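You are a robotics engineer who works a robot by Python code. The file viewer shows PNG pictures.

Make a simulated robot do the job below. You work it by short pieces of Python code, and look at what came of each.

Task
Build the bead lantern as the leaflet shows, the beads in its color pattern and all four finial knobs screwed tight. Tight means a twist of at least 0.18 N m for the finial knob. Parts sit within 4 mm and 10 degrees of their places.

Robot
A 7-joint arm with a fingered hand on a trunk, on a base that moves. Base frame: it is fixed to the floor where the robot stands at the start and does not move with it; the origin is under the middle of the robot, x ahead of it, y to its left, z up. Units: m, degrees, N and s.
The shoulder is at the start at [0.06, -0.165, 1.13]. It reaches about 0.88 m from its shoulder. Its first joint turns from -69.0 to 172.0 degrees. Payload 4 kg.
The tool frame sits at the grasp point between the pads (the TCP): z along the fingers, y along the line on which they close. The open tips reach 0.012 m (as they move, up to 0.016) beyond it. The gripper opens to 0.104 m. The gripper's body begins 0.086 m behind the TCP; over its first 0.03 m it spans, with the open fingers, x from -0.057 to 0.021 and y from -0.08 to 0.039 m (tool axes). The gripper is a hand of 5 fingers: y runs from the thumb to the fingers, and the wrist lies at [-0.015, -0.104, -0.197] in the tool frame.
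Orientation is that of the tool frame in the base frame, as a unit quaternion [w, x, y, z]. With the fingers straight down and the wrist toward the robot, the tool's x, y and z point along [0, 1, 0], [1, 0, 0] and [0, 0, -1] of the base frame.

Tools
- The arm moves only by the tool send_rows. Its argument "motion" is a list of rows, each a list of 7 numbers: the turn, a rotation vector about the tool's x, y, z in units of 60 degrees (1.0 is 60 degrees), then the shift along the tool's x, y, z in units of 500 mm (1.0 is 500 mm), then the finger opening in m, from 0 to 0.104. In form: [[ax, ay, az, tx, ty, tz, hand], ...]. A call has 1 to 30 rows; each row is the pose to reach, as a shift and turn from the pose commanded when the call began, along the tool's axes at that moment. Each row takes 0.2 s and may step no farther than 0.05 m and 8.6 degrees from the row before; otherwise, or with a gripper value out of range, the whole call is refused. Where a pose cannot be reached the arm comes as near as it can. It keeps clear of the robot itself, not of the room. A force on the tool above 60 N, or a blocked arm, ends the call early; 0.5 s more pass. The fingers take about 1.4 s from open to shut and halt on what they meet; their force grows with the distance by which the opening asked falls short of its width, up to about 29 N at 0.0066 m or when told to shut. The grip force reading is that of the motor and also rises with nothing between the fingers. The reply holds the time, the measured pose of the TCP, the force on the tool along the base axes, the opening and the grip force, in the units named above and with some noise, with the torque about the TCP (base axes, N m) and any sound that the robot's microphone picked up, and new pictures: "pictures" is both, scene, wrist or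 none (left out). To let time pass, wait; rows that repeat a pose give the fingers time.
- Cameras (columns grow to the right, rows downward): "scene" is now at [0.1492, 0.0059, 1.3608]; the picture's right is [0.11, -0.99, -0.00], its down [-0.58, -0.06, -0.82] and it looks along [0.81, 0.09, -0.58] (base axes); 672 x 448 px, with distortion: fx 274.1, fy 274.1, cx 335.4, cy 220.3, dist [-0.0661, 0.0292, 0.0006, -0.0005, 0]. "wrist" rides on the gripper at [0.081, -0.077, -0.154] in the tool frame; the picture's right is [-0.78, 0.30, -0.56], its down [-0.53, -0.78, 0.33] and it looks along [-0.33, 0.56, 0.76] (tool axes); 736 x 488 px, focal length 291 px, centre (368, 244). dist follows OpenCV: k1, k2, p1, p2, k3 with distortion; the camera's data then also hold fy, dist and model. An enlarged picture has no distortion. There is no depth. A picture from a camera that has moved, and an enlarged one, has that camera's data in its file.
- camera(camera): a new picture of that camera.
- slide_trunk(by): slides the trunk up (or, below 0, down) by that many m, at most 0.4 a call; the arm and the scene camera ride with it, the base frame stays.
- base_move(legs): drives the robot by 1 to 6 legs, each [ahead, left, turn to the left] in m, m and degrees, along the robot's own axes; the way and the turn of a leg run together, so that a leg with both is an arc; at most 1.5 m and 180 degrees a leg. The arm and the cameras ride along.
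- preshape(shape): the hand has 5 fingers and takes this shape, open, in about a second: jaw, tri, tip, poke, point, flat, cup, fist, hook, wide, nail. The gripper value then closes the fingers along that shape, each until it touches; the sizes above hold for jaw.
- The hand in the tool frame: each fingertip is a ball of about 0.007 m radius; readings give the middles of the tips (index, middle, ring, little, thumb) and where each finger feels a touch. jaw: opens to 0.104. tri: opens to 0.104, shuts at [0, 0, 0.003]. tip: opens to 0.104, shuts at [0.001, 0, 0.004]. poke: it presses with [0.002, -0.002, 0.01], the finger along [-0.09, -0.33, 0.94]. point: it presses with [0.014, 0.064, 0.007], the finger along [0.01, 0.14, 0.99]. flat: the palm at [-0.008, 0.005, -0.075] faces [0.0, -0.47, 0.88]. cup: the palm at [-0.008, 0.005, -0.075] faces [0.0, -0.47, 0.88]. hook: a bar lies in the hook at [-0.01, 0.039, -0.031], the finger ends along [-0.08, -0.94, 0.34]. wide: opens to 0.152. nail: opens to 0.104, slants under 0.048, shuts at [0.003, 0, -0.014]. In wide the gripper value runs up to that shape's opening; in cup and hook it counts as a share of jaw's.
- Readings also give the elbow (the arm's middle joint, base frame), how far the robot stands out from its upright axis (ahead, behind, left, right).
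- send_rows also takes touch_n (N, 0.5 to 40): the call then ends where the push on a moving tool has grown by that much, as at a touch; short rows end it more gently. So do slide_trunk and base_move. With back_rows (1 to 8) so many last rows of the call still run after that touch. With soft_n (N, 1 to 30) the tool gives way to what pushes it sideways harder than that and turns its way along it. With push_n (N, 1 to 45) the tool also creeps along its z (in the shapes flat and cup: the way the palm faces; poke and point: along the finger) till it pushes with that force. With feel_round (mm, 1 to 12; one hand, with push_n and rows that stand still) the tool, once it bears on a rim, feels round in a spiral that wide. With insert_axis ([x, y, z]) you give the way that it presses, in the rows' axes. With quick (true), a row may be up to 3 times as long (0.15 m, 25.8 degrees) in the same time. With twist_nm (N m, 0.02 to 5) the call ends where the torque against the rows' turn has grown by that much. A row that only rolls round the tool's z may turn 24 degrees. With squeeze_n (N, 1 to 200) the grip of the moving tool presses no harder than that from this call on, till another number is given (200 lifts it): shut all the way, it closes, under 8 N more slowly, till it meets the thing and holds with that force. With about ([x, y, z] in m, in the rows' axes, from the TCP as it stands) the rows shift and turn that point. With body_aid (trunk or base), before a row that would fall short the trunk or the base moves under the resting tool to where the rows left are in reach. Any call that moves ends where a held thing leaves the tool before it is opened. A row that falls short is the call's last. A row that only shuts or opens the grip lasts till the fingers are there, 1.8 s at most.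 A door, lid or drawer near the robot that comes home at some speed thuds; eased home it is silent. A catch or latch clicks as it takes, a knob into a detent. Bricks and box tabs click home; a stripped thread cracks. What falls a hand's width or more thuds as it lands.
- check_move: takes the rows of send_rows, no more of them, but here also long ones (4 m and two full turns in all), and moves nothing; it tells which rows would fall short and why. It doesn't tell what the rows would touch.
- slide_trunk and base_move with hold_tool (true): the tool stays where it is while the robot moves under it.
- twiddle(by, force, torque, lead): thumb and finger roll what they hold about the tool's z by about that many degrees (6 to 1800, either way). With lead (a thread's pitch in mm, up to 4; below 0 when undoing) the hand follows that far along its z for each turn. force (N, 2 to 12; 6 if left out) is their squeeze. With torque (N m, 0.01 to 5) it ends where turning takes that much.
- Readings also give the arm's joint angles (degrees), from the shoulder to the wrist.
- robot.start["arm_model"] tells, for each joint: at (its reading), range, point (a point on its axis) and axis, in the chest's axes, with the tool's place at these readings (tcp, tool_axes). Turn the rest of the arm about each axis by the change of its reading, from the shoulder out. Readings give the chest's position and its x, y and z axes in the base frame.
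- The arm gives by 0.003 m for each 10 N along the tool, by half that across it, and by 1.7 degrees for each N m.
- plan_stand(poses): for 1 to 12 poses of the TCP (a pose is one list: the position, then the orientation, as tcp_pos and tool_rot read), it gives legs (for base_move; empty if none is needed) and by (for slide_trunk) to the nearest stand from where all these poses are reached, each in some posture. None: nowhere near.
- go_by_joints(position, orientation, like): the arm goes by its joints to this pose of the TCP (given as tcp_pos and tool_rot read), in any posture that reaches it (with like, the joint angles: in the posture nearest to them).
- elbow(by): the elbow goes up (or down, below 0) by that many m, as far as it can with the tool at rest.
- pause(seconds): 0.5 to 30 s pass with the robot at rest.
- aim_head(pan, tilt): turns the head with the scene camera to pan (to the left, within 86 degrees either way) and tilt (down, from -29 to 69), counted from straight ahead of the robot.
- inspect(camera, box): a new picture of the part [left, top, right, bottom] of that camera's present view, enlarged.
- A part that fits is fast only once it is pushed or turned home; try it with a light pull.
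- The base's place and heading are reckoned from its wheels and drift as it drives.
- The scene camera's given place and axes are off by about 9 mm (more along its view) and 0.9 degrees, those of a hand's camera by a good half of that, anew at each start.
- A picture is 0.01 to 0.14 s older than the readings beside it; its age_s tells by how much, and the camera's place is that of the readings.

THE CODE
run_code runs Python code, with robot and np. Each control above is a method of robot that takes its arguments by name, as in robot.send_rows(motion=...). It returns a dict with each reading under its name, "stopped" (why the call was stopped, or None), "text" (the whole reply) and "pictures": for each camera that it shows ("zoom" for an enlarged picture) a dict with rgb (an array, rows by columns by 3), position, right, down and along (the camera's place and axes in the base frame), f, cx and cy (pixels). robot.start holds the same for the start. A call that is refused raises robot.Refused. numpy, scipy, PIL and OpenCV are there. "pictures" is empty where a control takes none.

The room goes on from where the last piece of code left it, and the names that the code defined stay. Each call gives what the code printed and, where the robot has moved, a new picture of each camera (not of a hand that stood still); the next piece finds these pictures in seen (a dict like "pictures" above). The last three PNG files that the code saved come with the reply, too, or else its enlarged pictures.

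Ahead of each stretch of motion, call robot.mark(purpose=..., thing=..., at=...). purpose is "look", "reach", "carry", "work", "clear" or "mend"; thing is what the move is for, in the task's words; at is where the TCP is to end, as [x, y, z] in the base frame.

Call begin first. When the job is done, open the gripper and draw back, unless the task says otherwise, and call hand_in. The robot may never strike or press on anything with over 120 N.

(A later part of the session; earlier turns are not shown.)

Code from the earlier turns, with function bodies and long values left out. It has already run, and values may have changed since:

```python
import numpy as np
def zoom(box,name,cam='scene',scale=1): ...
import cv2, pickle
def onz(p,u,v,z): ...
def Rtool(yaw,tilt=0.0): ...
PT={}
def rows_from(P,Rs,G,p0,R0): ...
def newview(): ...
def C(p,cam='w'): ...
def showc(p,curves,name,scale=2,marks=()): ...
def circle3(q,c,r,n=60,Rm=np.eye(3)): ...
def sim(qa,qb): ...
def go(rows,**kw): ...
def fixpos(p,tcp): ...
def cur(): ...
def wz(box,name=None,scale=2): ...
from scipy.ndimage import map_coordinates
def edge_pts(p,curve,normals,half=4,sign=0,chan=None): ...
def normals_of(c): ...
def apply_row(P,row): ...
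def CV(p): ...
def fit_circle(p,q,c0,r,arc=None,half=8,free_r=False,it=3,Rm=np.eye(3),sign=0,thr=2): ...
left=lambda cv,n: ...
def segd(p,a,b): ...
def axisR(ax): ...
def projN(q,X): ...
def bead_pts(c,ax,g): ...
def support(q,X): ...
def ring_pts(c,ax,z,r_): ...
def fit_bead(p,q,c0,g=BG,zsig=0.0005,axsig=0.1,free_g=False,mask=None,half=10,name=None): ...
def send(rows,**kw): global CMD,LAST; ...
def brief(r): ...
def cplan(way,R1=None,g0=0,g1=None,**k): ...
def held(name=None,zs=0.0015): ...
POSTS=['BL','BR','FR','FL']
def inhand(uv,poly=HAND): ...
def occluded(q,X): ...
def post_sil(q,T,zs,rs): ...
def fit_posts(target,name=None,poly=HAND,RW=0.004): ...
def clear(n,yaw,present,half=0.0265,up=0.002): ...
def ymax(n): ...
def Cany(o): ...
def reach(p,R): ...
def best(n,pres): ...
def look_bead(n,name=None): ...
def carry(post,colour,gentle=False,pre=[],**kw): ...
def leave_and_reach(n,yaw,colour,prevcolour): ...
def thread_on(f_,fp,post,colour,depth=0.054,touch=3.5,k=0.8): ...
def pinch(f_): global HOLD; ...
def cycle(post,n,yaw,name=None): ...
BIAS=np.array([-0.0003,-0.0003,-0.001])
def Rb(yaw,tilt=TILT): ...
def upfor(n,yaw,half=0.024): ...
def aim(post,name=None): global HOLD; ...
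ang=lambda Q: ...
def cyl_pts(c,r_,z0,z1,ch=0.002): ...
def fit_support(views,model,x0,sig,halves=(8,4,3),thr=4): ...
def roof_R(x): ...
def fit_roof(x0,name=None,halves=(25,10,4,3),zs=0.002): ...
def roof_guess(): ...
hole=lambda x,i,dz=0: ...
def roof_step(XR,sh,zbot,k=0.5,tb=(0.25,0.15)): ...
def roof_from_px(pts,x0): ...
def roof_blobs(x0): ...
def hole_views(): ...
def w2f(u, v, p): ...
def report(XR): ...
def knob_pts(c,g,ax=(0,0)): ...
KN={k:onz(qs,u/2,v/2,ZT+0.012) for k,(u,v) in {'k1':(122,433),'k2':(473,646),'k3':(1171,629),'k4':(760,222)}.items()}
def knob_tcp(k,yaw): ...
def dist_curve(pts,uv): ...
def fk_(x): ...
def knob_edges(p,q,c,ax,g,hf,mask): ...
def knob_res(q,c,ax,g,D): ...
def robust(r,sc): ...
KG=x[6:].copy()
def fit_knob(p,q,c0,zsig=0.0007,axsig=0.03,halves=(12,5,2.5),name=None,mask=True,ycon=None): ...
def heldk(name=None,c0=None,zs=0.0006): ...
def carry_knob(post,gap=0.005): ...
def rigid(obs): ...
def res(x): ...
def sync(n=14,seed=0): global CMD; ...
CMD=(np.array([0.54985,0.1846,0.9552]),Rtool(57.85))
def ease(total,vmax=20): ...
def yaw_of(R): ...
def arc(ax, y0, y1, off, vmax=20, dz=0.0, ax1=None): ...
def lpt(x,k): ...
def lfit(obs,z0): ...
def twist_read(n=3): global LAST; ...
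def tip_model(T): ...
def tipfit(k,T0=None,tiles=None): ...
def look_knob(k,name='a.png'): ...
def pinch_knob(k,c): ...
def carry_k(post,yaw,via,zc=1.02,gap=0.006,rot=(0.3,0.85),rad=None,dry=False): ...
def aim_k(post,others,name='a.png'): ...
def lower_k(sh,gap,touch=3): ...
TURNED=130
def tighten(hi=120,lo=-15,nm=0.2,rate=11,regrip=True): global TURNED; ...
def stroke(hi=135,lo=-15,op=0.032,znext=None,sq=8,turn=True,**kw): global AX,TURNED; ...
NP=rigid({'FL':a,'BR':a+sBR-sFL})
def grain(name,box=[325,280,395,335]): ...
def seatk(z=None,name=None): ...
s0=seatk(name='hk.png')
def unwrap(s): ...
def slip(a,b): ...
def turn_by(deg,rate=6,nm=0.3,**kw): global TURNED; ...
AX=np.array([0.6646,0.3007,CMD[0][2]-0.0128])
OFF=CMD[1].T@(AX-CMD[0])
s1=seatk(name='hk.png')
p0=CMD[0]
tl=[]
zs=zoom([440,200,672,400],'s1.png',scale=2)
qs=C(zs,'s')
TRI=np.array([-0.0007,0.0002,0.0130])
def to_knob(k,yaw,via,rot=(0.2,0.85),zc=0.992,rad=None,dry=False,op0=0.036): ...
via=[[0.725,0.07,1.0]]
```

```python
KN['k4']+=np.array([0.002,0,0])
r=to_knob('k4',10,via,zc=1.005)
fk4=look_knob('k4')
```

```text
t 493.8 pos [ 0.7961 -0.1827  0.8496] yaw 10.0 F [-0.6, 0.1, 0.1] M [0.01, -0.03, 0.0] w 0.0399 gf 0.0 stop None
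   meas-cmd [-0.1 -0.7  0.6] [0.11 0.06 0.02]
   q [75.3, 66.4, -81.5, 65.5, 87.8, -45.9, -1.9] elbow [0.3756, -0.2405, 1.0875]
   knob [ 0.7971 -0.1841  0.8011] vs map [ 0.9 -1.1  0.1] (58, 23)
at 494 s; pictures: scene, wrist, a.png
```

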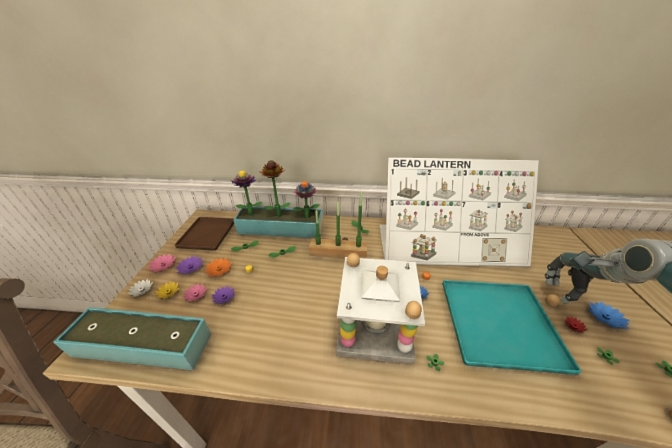

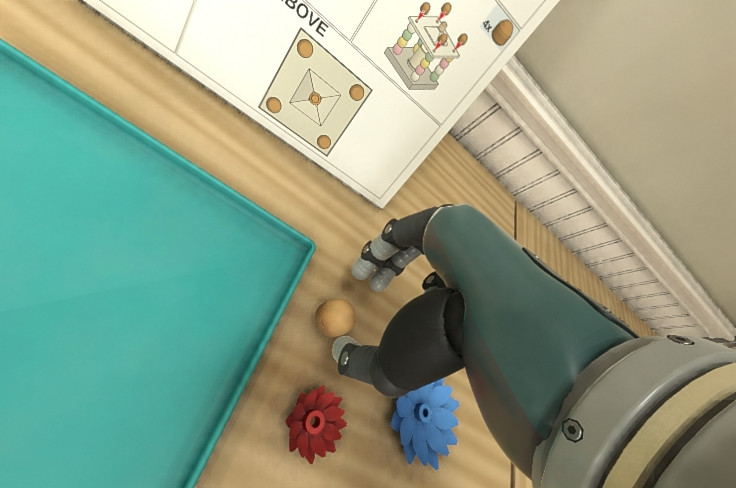

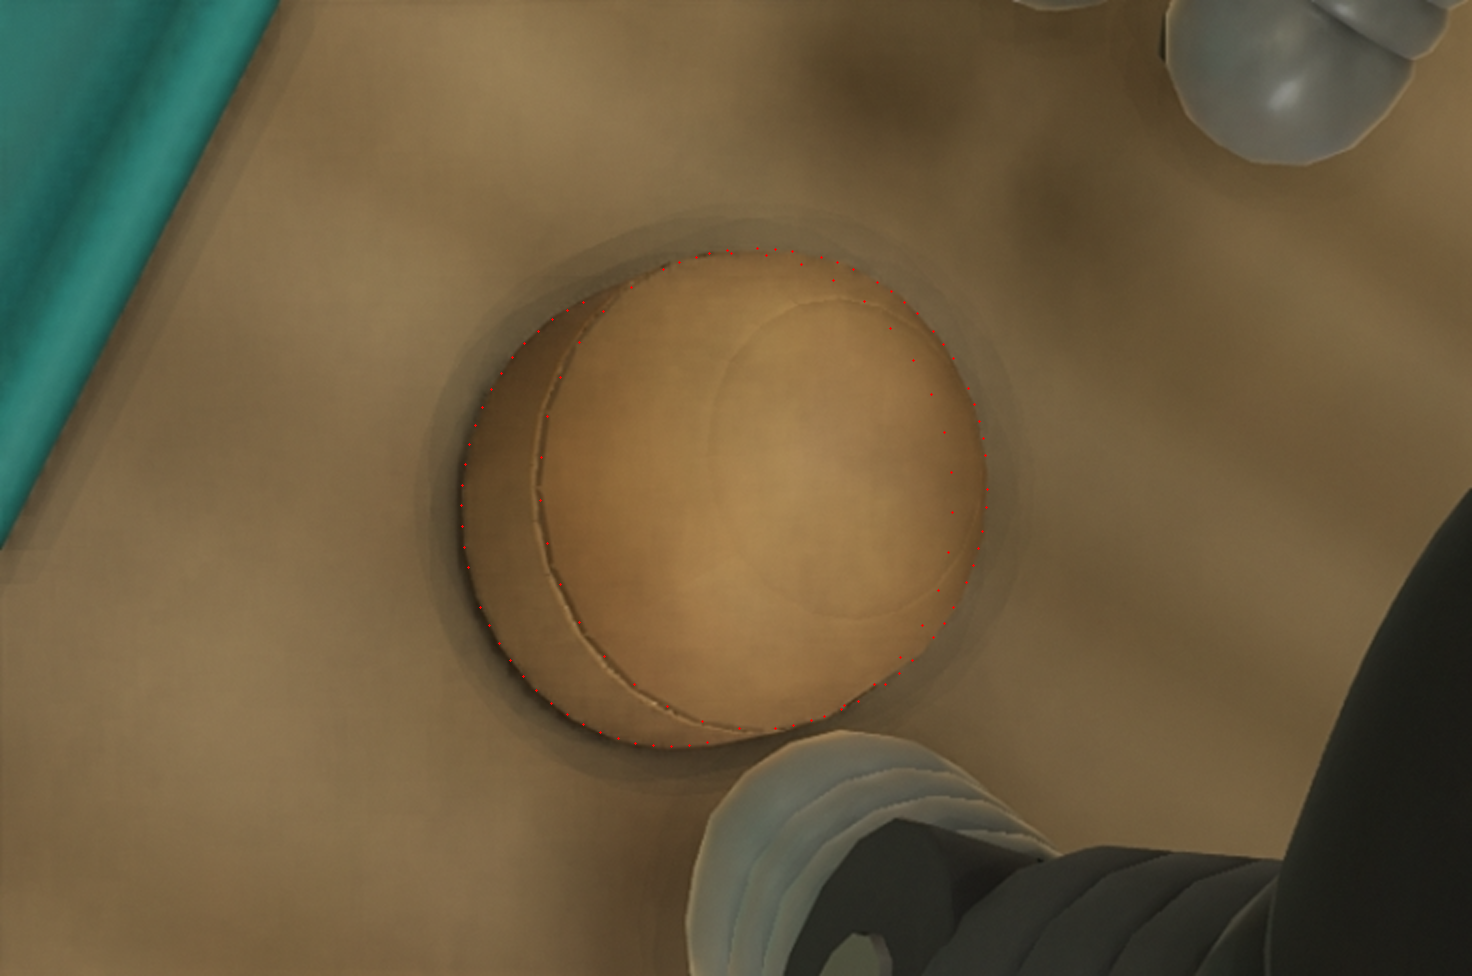

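```python
TRI=np.array([-0.0007,0.0002,0.0137])
r=pinch_knob('k4',fk4['c'])
KHOLD=TRI.copy(); f_=heldk('hk.png',zs=0.001)
for k in POSTS: PT['t'+k]=NP[k]+np.array([0.0001,-0.0008,0])
KHOLD=f_['tool'].copy()
via=[[0.72,0.05,1.0]]
rows=carry_k('BR',110,via,zc=1.0,rot=(0.15,0.85),dry=True)
for w in rows:
    a=apply_row(CMD,w); print(a[0].round(3),round(yaw_of(a[1])),end=' ; ')
```

```text
t 496.4 pos [ 0.7968 -0.1823  0.8158] yaw 10.0 F [-0.3, -0.2, 0.0] M [0.02, 0.0, -0.02] w 0.0204 gf 5.3 stop None
   > touch: [[0.0062, 0.0088, 0.0038], [-0.0056, 0.0102, 0.0041], -, -, [-0.0005, -0.0166, 0.003]]
   meas-cmd [-0.1  0.6  0.7] [ 0.14  0.12 -0.02]
   q [71.4, 64.8, -81.4, 63.3, 88.4, -42.1, -3.1] elbow [0.378, -0.235, 1.076]
[[0.0086, 0.014, 0.0039], [-0.0087, 0.0152, 0.004], [-0.0244, -0.0067, -0.0557], [-0.0356, -0.0087, -0.0614], [-0.0005, -0.0222, 0.0027]]
   knob [ 0.7954 -0.1831  0.8024] in hand [-0.6 -1.5 13.4] tilt [0.3 0.7] (19, 3)
22 every row is in reach
fingertips at the last pose, as now bent (base frame): [[0.666, 0.191, 0.952], [0.677, 0.204, 0.952], [0.705, 0.2, 1.012], [0.713, 0.207, 1.018], [0.697, 0.172, 0.953]]
[ 0.797 -0.183  0.825] 10 ; [ 0.797 -0.183  0.846] 10 ; [ 0.797 -0.182  0.872] 10 ; [ 0.793 -0.17   0.894] 12 ; [ 0.786 -0.148  0.906] 19 ; [ 0.778 -0.126  0.917] 27 ; [ 0.771 -0.104  0.927] 34 ; [ 0.763 -0.081  0.938] 42 ; [ 0.756 -0.059  0.949] 49 ; [ 0.749 -0.036  0.959] 56 ; [ 0.741 -0.014  0.97 ] 64 ; [0.734 0.008 0.98 ] 71 ; [0.726 0.031 0.989] 78 ; [0.719 0.055 0.996] 86 ; [0.712 0.08  0.999] 93 ; [0.705 0.105 1.   ] 101 ; [0.698 0.129 1.   ] 108 ; [0.691 0.154 1.   ] 110 ; [0.684 0.179 0.998] 110 ; [0.681 0.188 0.98 ] 110 ; [0.681 0.188 0.97 ] 110 ; [0.681 0.188 0.97 ] 110 ;
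at 496 s; pictures: scene, wrist, hk.png
```

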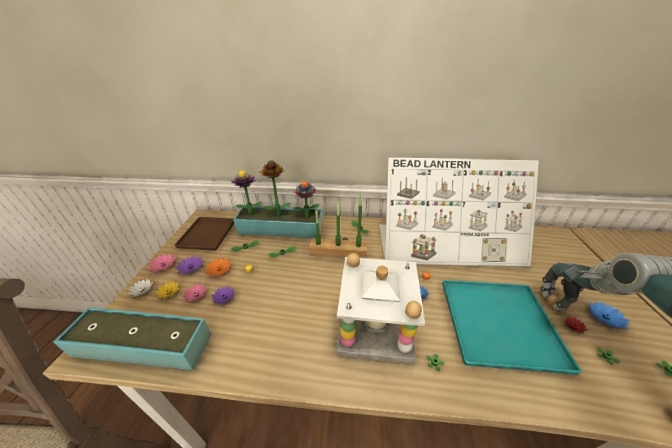

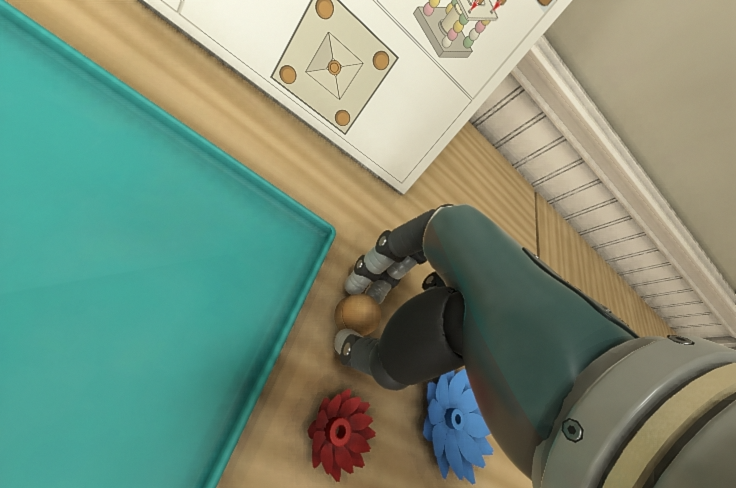

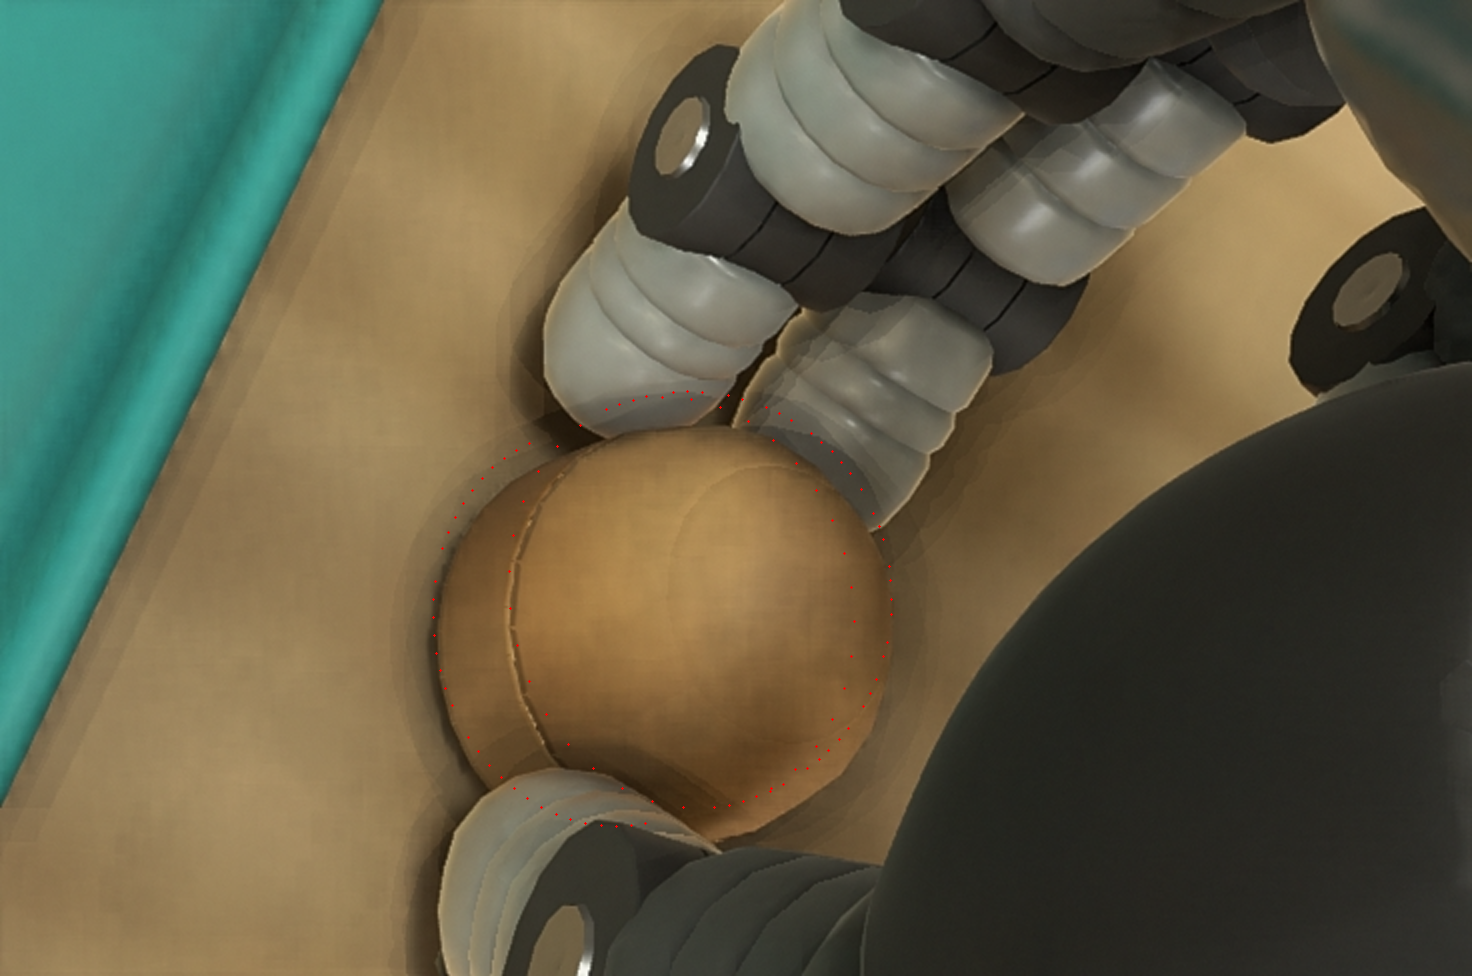

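```python
def heldm(name='hk.png',h0=None,axsig=0.03,zs=0.0008):
    newview(); p=wz([318,268,404,348]); t,R=cur(); q=C(p); best=None; h0=KHOLD if h0 is None else h0
    for dx,dy in [(0,0),(-1.8,0),(1.8,0),(0,-1.8),(0,1.8),(-1.5,-1.5),(1.5,1.5),(1.5,-1.5),(-1.5,1.5)]:
        f_=fit_knob(p,q,t+R@(h0+[dx*1e-3,dy*1e-3,0]),zsig=zs,axsig=0.003,halves=(9,4,2.5))
        if best is None or sum(f_['n'])>sum(best['n']): best=f_
    f_=fit_knob(p,q,best['c'],zsig=zs,axsig=axsig,halves=(3,2.5)); f_['tool']=R.T@(f_['c']-t); f_['p']=p; f_['R']=R
    if name: showc(p,[support(q,knob_pts(f_['c'],KG,f_['ax']))[0],projN(q,ring_pts(f_['c'],f_['ax'],KG[2],KG[0]))[::2]],name,scale=1.5)
    print('   knob',f_['c'].round(4),'in hand',(f_['tool']*1e3).round(1),'tilt',np.degrees(f_['ax']).round(1),f_['n']); return f_
f_=heldm(h0=np.array([-0.0015,-0.0025,0.014]),name=None)
assert sum(f_['n'])>40
KHOLD=f_['tool'].copy()
r=carry_k('BR',110,via,zc=1.0,rot=(0.15,0.85))
f_=heldm()
```

```text
knob [ 0.7947 -0.1848  0.801 ] in hand [-2.1 -2.5 14.7] tilt [-1.1 -0.5] (36, 10)
t 501.0 pos [0.6784 0.1876 0.9724] yaw 110.1 F [-0.2, 0.1, -0.2] M [-0.03, -0.02, -0.04] w 0.0197 gf 7.9 stop None
   > touch: [[0.0051, 0.0097, 0.0051], [-0.0074, 0.0108, 0.0027], -, -, [-0.0001, -0.0162, 0.003]]
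   meas-cmd [-1.3 -0.3  0.9] [0.04 0.03 0.12]
   q [83.2, 37.0, -71.1, 73.2, 113.7, -86.3, -63.5] elbow [0.4877, -0.107, 1.1056]
   knob [0.6811 0.1868 0.9577] in hand [-2.2 -1.7 14.7] tilt [ 0.2 -0.4] (33, 14)
at 501 s; pictures: scene, wrist, hk.png
```

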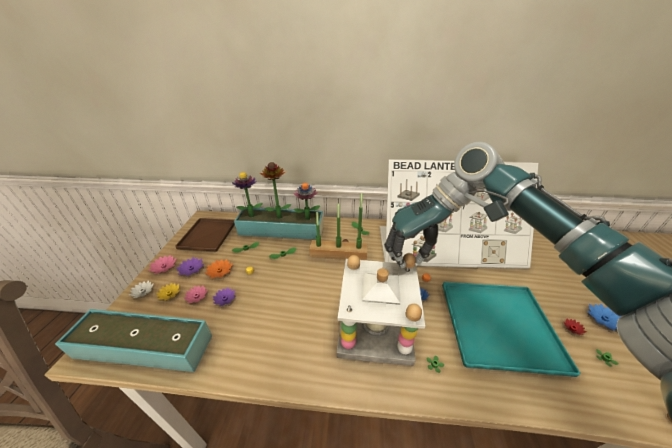

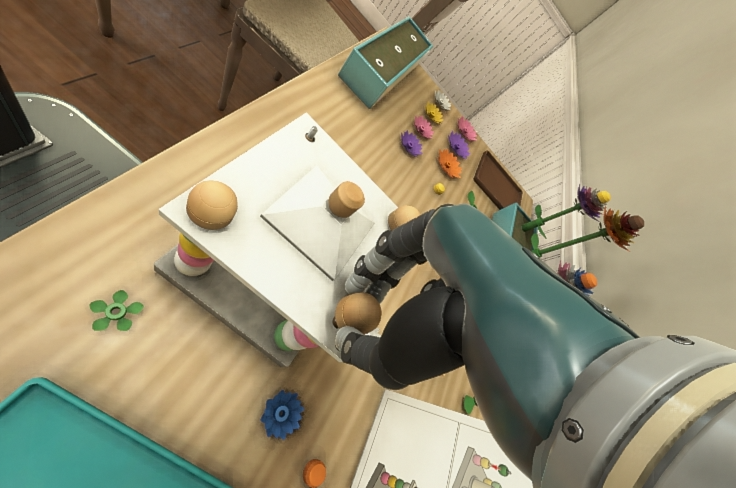

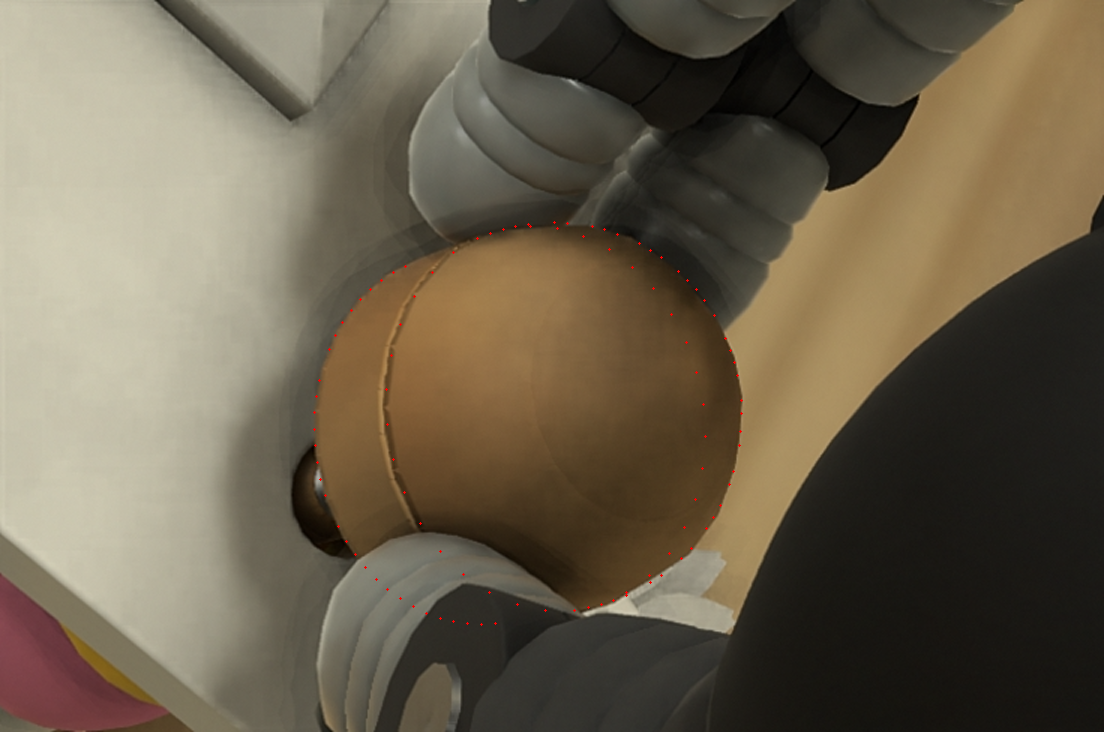

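```python
tl=[]; TFL=tipfit('FL',tiles=tl)
pk=wz([170,172,256,240]); fFR=fit_knob(pk,C(pk),np.r_[PT['tFR'][:2],0.9405],zsig=0.001,axsig=0.002,halves=(30,12,5,2.5),mask=False,name='b.png'); print(fFR,PT['tFR'])
for zz in (0.9498,0.9505,0.9512):
    T=tipfit('FL',T0=np.r_[TFL[:2],zz]); g=fit_knob(pk,C(pk),np.r_[fFR['c'][:2],zz-0.0098],zsig=0.00005,axsig=0.002,halves=(8,4,2.5),mask=False)
    print(zz,np.linalg.norm((T-g['c'])[:2]).round(4),g['n']); N_=rigid({'FL':T,'FR':g['c']}); print('  BR',N_['BR'].round(4))
q=C(f_['p']); showc(f_['p'],[circle3(q,N_['BR']-[0,0,0.0115],0.003,30),circle3(q,N_['BR']-[0,0,0.0105],0.0052,40)],'a.png',scale=1.5)
zs=zoom([388,250,430,278],'s1.png',scale=2)
```

```text
tip FL [0.5487 0.2818 0.9498] vs map mm [-1.2 -0.6] n 27
{'c': array([0.56687018, 0.16722611, 0.94058108]), 'ax': array([-4.87103583e-04,  8.40594653e-05]), 'n': (52, 24)} [0.56775612 0.16803532 0.9498    ]
   tip FL [0.5487 0.2818 0.9498] vs map mm [-0.  0.] n 28
0.9498 0.1158 (49, 23)
lantern turned -1.38 centre shift mm [  8.9 -15.2]
  BR [0.6812 0.1855 0.9498]
   tip FL [0.549  0.2811 0.9505] vs map mm [ 0.3 -0.7] n 28
0.9505 0.1153 (50, 24)
lantern turned -1.4 centre shift mm [  9.1 -15.7]
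  BR [0.6814 0.185  0.9498]
   tip FL [0.5493 0.2803 0.9512] vs map mm [ 0.6 -1.5] n 28
0.9512 0.1148 (48, 24)
lantern turned -1.43 centre shift mm [  9.4 -16.3]
  BR [0.6816 0.1844 0.9498]
at 501 s; pictures: b.png, a.png, s1.png
```

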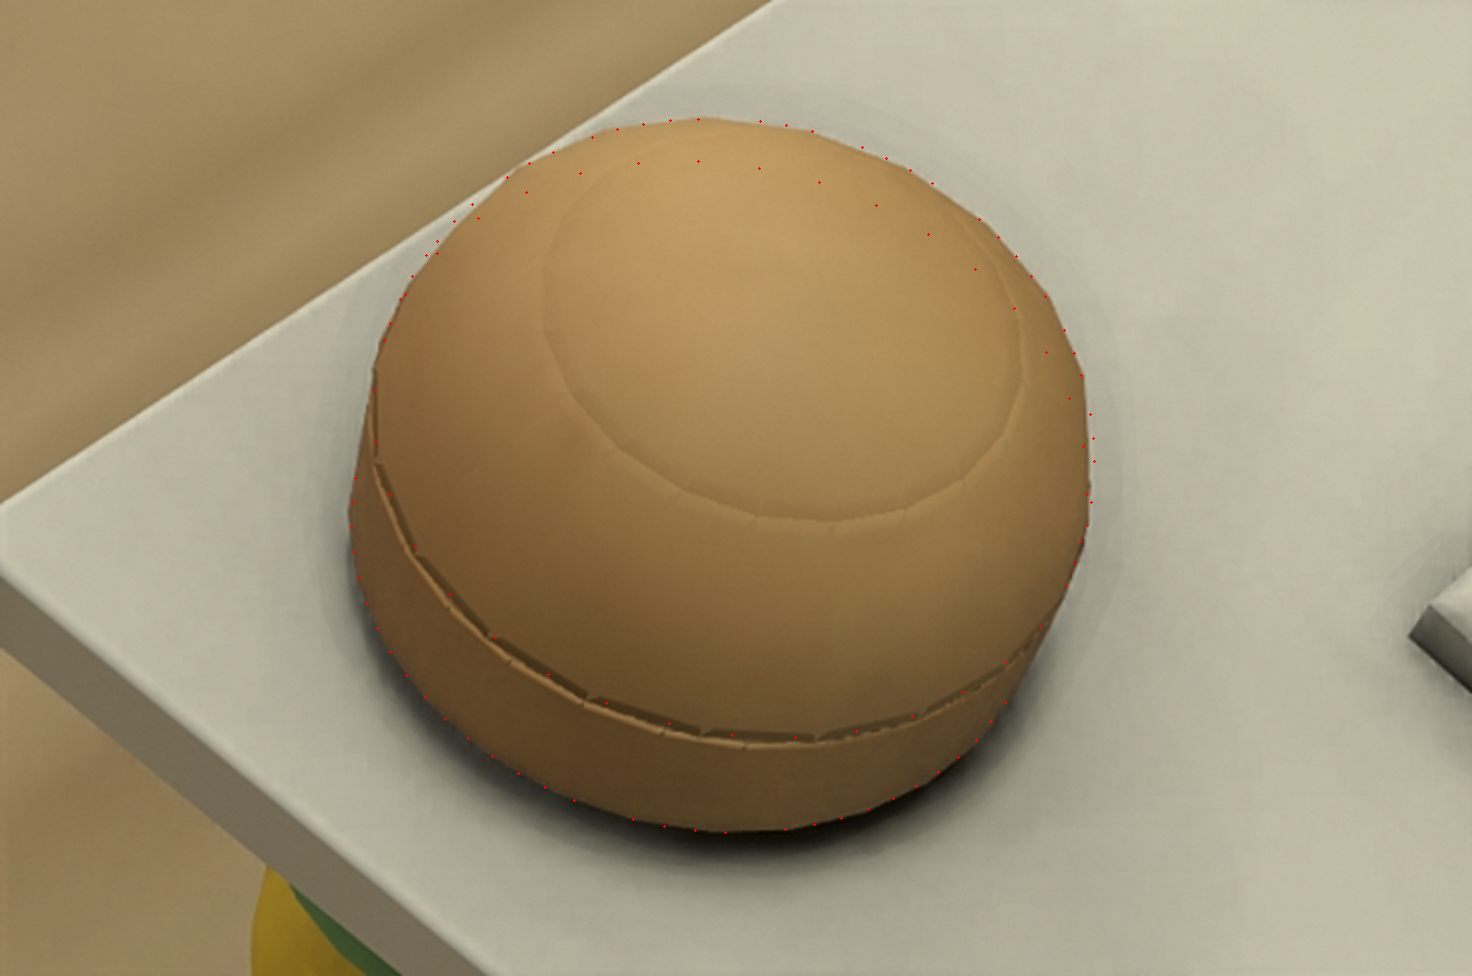

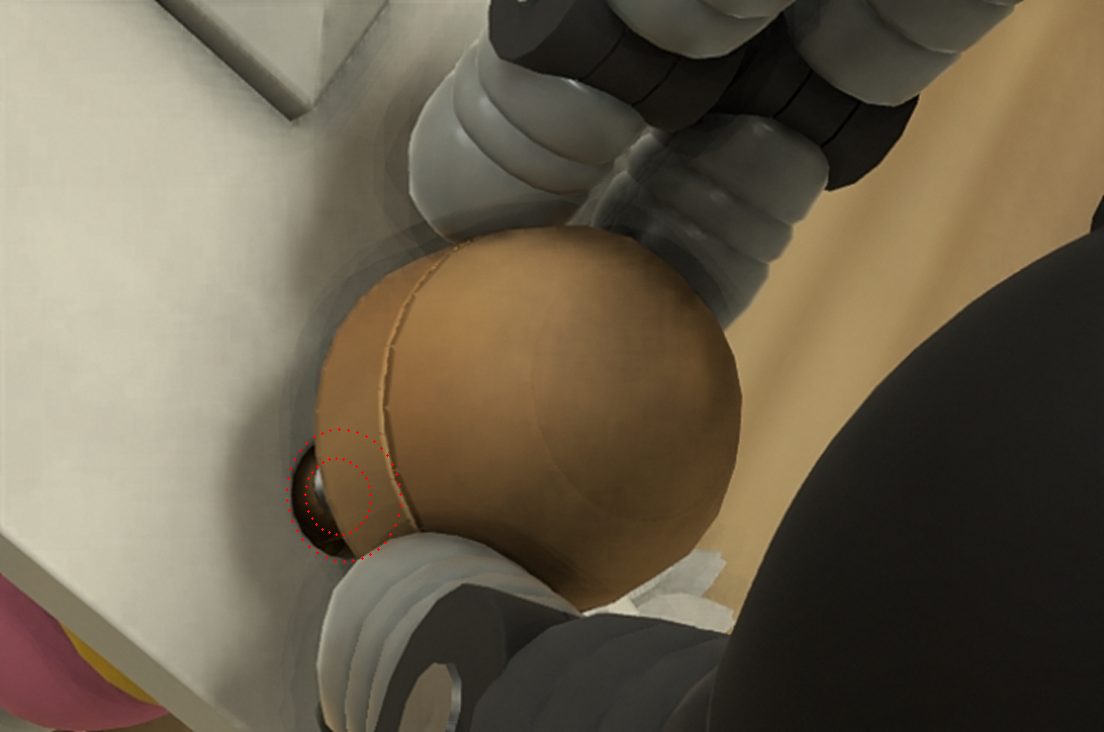

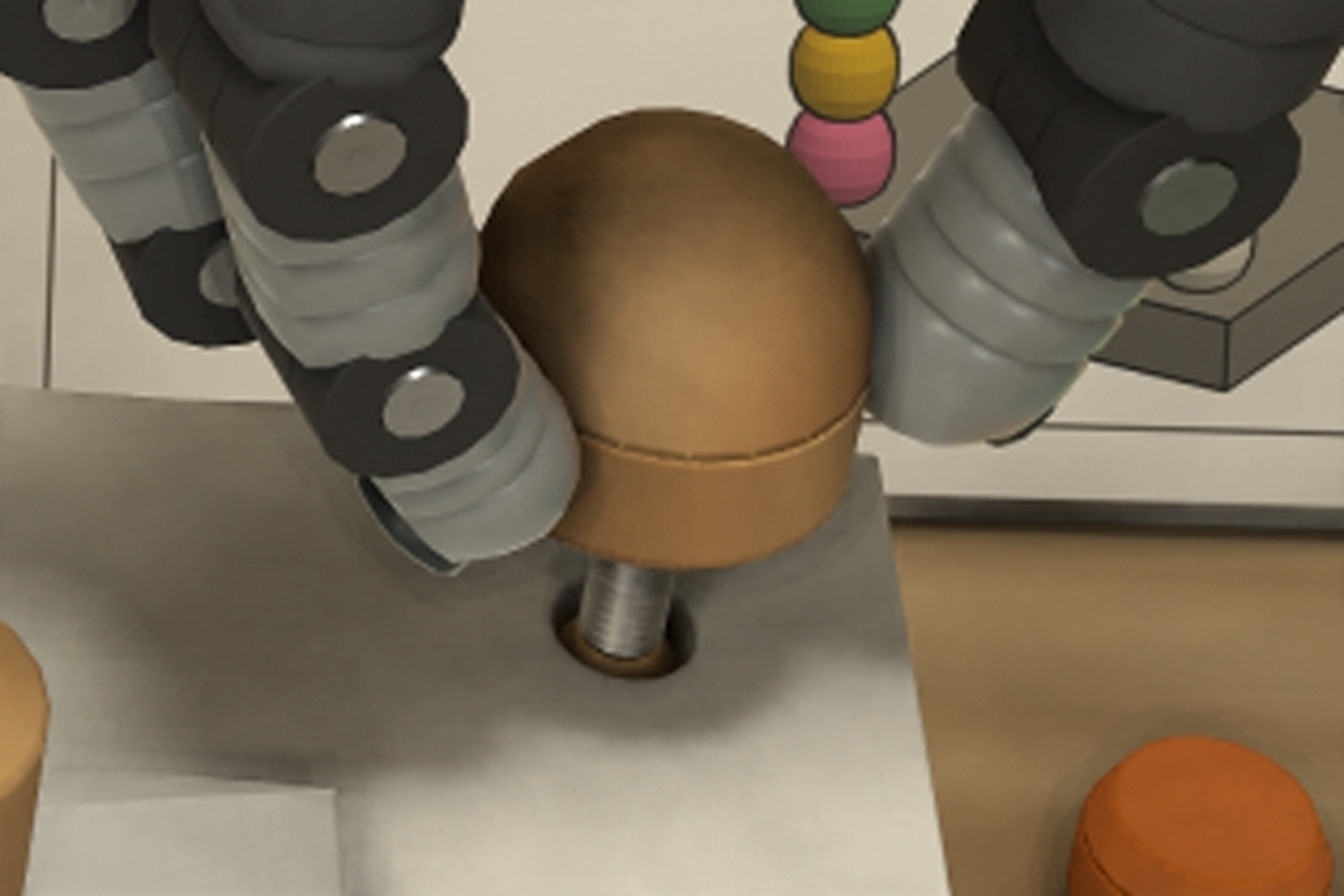

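```python
qs=C(zs,'s'); Ts=onz(qs,621/2,628/2,0.9372)
print('post by scene',Ts.round(4))
for zz in (0.9562,0.9577):
    g=fit_knob(zs,qs,np.r_[Ts[:2],zz],zsig=0.0001,axsig=0.002,halves=(12,5,2.5),mask=False); print(zz,g['c'].round(4),((g['c']-Ts)[:2]*1e3).round(1),g['n'])
showc(zs,[support(qs,knob_pts(g['c'],KG,g['ax']))[0],projN(qs,ring_pts(g['c'],g['ax'],KG[2],KG[0]))[::2],projN(qs,np.array([Ts+[0,0,h] for h in np.arange(0,0.045,0.001)])),circle3(qs,Ts,0.003,30)],'s1.png')
q=C(f_['p']); showc(f_['p'],[circle3(q,np.array([0.6812,0.1855,0.9372]),0.003,30),circle3(q,np.array([0.6812,0.1855,0.9372]),0.004,40)],'a.png',scale=2)
```

```text
post by scene [0.6845 0.1856 0.9372]
0.9562 [0.6852 0.1865 0.9562] [0.7 0.8] (36, 8)
0.9577 [0.6836 0.1866 0.9577] [-0.9  0.9] (36, 8)
at 501 s; pictures: s1.png, a.png
```

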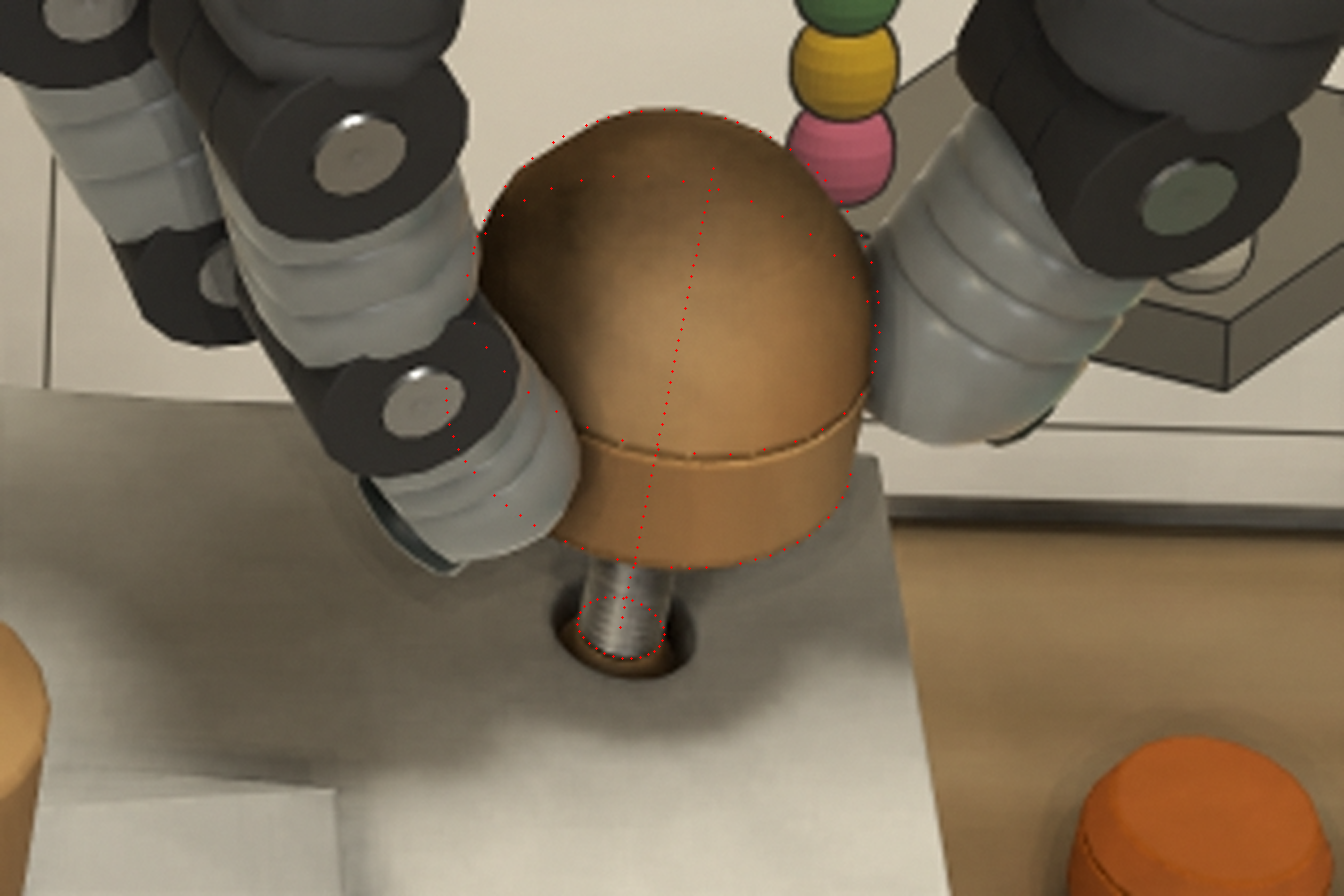

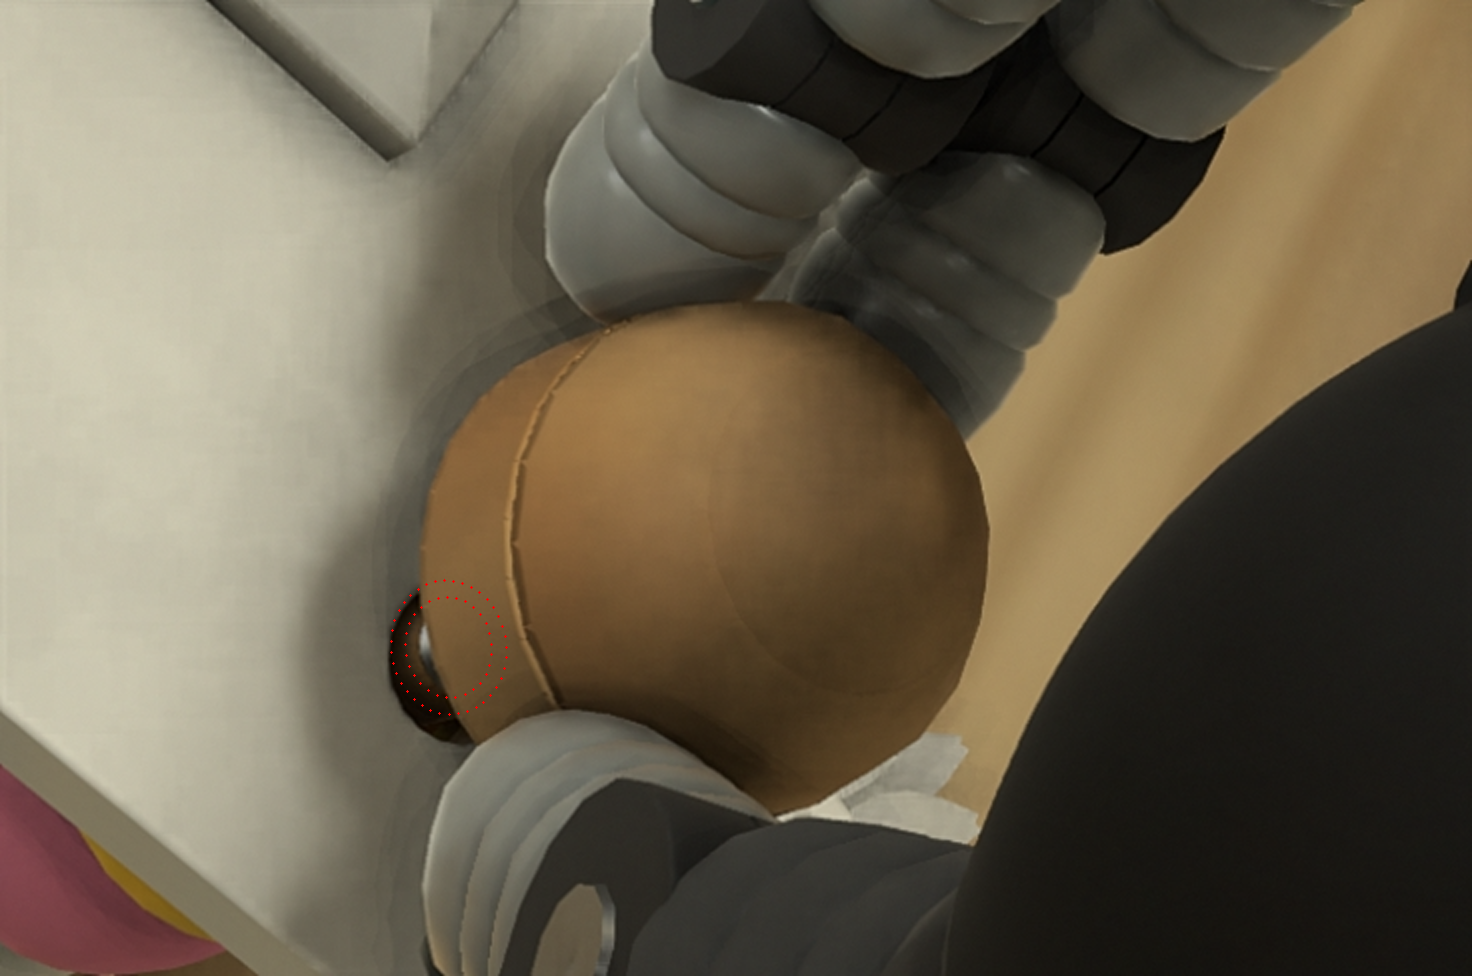

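```python
def lower_k(sh,gap,touch=3):
    p0,R0=CMD; sh=np.r_[sh,0]
    dz=[gap*0.45,gap-0.001]+[gap+v for v in (0.0008,0.0025,0.0042,0.0057,0.007,0.008,0.009)]
    P=[p0+sh*(0.8 if i==0 else 1)-[0,0,d] for i,d in enumerate(dz)]
    robot.mark(purpose='carry',thing='finial knob',at=[float(v) for v in p0+sh-[0,0,gap+0.006]])
    r=go(rows_from(P,[R0]*len(P),[0]*len(P),p0,R0),touch_n=touch); print(r['fingertips'])
    return heldm()
KHOLD=f_['tool'].copy()
f_=lower_k([0.0002,-0.0010],0.0073)
```

```text
t 503.6 pos [0.68   0.1874 0.9589] yaw 110.0 F [-1.4, 0.1, 0.3] M [0.0, -0.01, 0.0] w 0.0196 gf 7.8 stop stopped in row 9: the force on the tool changed by as much as was asked; the commanded pose now lies on the row's line, as far along as the tool got
   > touch: [[0.0061, 0.0098, 0.0036], [-0.0075, 0.0111, 0.0026], -, -, [-0.0006, -0.016, 0.0029]]
   meas-cmd [0.1 0.5 0. ] [0.07 0.13 0.04]
   q [81.7, 37.1, -71.1, 73.2, 113.0, -85.5, -64.4] elbow [0.4859, -0.105, 1.098]
[[0.0073, 0.0141, 0.0046], [-0.0087, 0.0152, 0.004], [-0.0249, -0.0039, -0.0654], [-0.0373, -0.0057, -0.0702], [0.0008, -0.0208, 0.0034]]
   knob [0.6824 0.1866 0.9443] in hand [-2.  -1.6 14.6] tilt [ 0.1 -0.6] (32, 15)
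at 504 s; pictures: scene, wrist, hk.png
```

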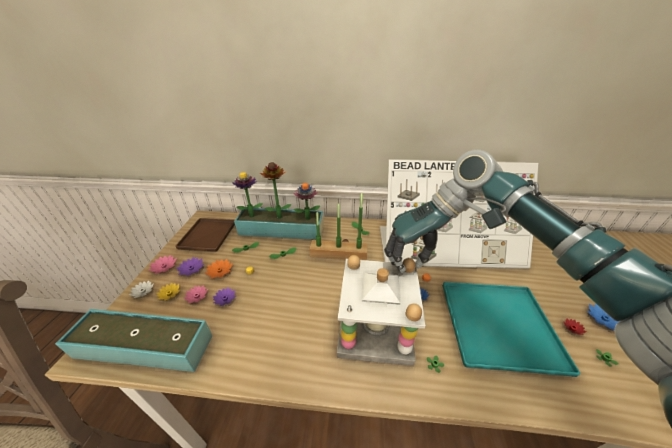

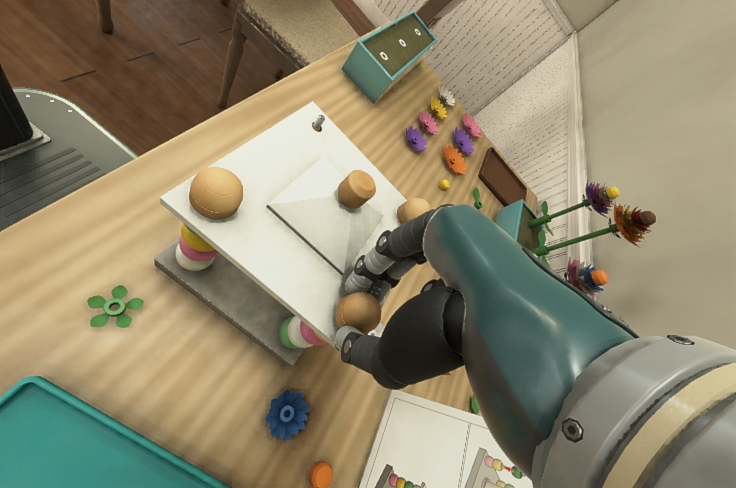

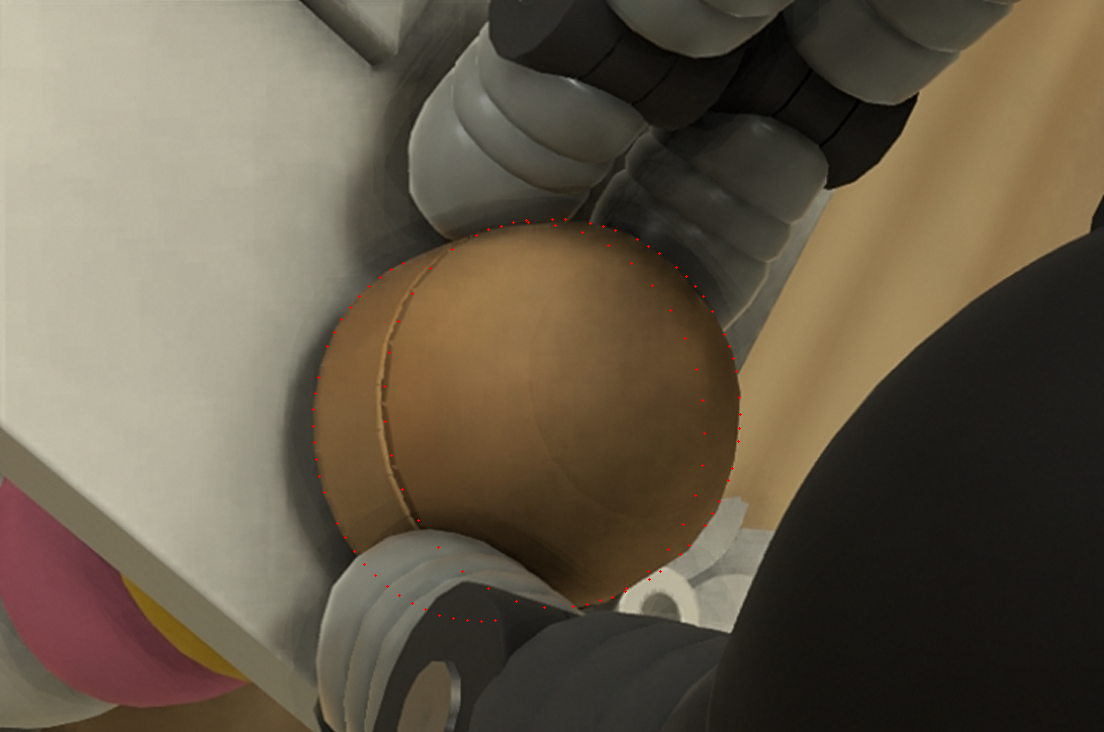

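```python
AX=np.array([0.6822,0.1861,CMD[0][2]-0.0146]); off0=CMD[1].T@(AX-CMD[0]); print(off0)
P,Rs=arc(AX,110,-15,off0,vmax=19,dz=-0.0006)
robot.mark(purpose='work',thing='finial knob',at=[float(v) for v in P[-1]])
r=go(rows_from(P,Rs,[0.0]*len(P),*CMD)); TURNED=125
OFF=np.array([-0.0003,0.0002,0.0132]); AX[2]=0.9440; KHOLD=OFF.copy()
if np.hypot(*r['ft_force'][:2])<4 and r['moment'][2]<0.08:
    for i in range(2):
        r=stroke(); print('   turned',TURNED)
        if r['stopped'] or r['moment'][2]>0.08 or np.hypot(*r['ft_force'][:2])>4: break
f_=heldm(axsig=0.003)
```

```text
[-0.00186174 -0.001551    0.0146    ]
t 505.7 pos [0.6848 0.1875 0.9583] yaw -14.9 F [1.5, -0.1, 1.1] M [0.0, 0.03, 0.05] w 0.0187 gf 8.2 stop None
   > touch: [[0.0052, 0.0097, 0.0037], [-0.0066, 0.0112, 0.0028], -, -, [-0.0009, -0.016, 0.0027]]
   meas-cmd [0.6 0.  0. ] [0.14 0.07 0.13]
   q [85.9, 37.0, -82.2, 105.1, 50.9, -96.1, 88.2] elbow [0.4904, -0.1049, 1.1216]
t 511.8 pos [0.682  0.1861 0.9564] yaw -14.8 F [-0.7, -3.0, 0.2] M [0.03, 0.01, 0.02] w 0.019 gf 7.9 stop None
   > touch: [[0.0076, 0.0118, 0.0042], [-0.0068, 0.0134, 0.0045], -, -, [-0.0007, -0.0152, 0.0031]]
   meas-cmd [-0.  -0.3 -0.4] [ 0.3  -0.52  0.21]
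   q [86.9, 37.8, -85.9, 106.2, 50.6, -93.6, 90.7] elbow [0.4857, -0.1073, 1.1368]
   turned 275
t 518.0 pos [0.6826 0.1866 0.9561] yaw -14.5 F [-1.1, -1.8, -0.3] M [-0.01, 0.02, 0.03] w 0.0196 gf 6.6 stop None
   > touch: [[0.0067, 0.0107, 0.0041], [-0.0076, 0.0123, 0.0028], -, -, [-0.0012, -0.0136, 0.0037]]
   meas-cmd [ 0.5  0.2 -0.3] [ 0.63 -0.16  0.47]
   q [87.8, 37.8, -87.1, 105.9, 51.5, -92.6, 90.9] elbow [0.4867, -0.1104, 1.1452]
   turned 425
   knob [0.6826 0.1857 0.9433] in hand [-1.   0.3 12.8] tilt [-0.   0.1] (35, 14)
at 518 s; pictures: scene, wrist, hk.png
```

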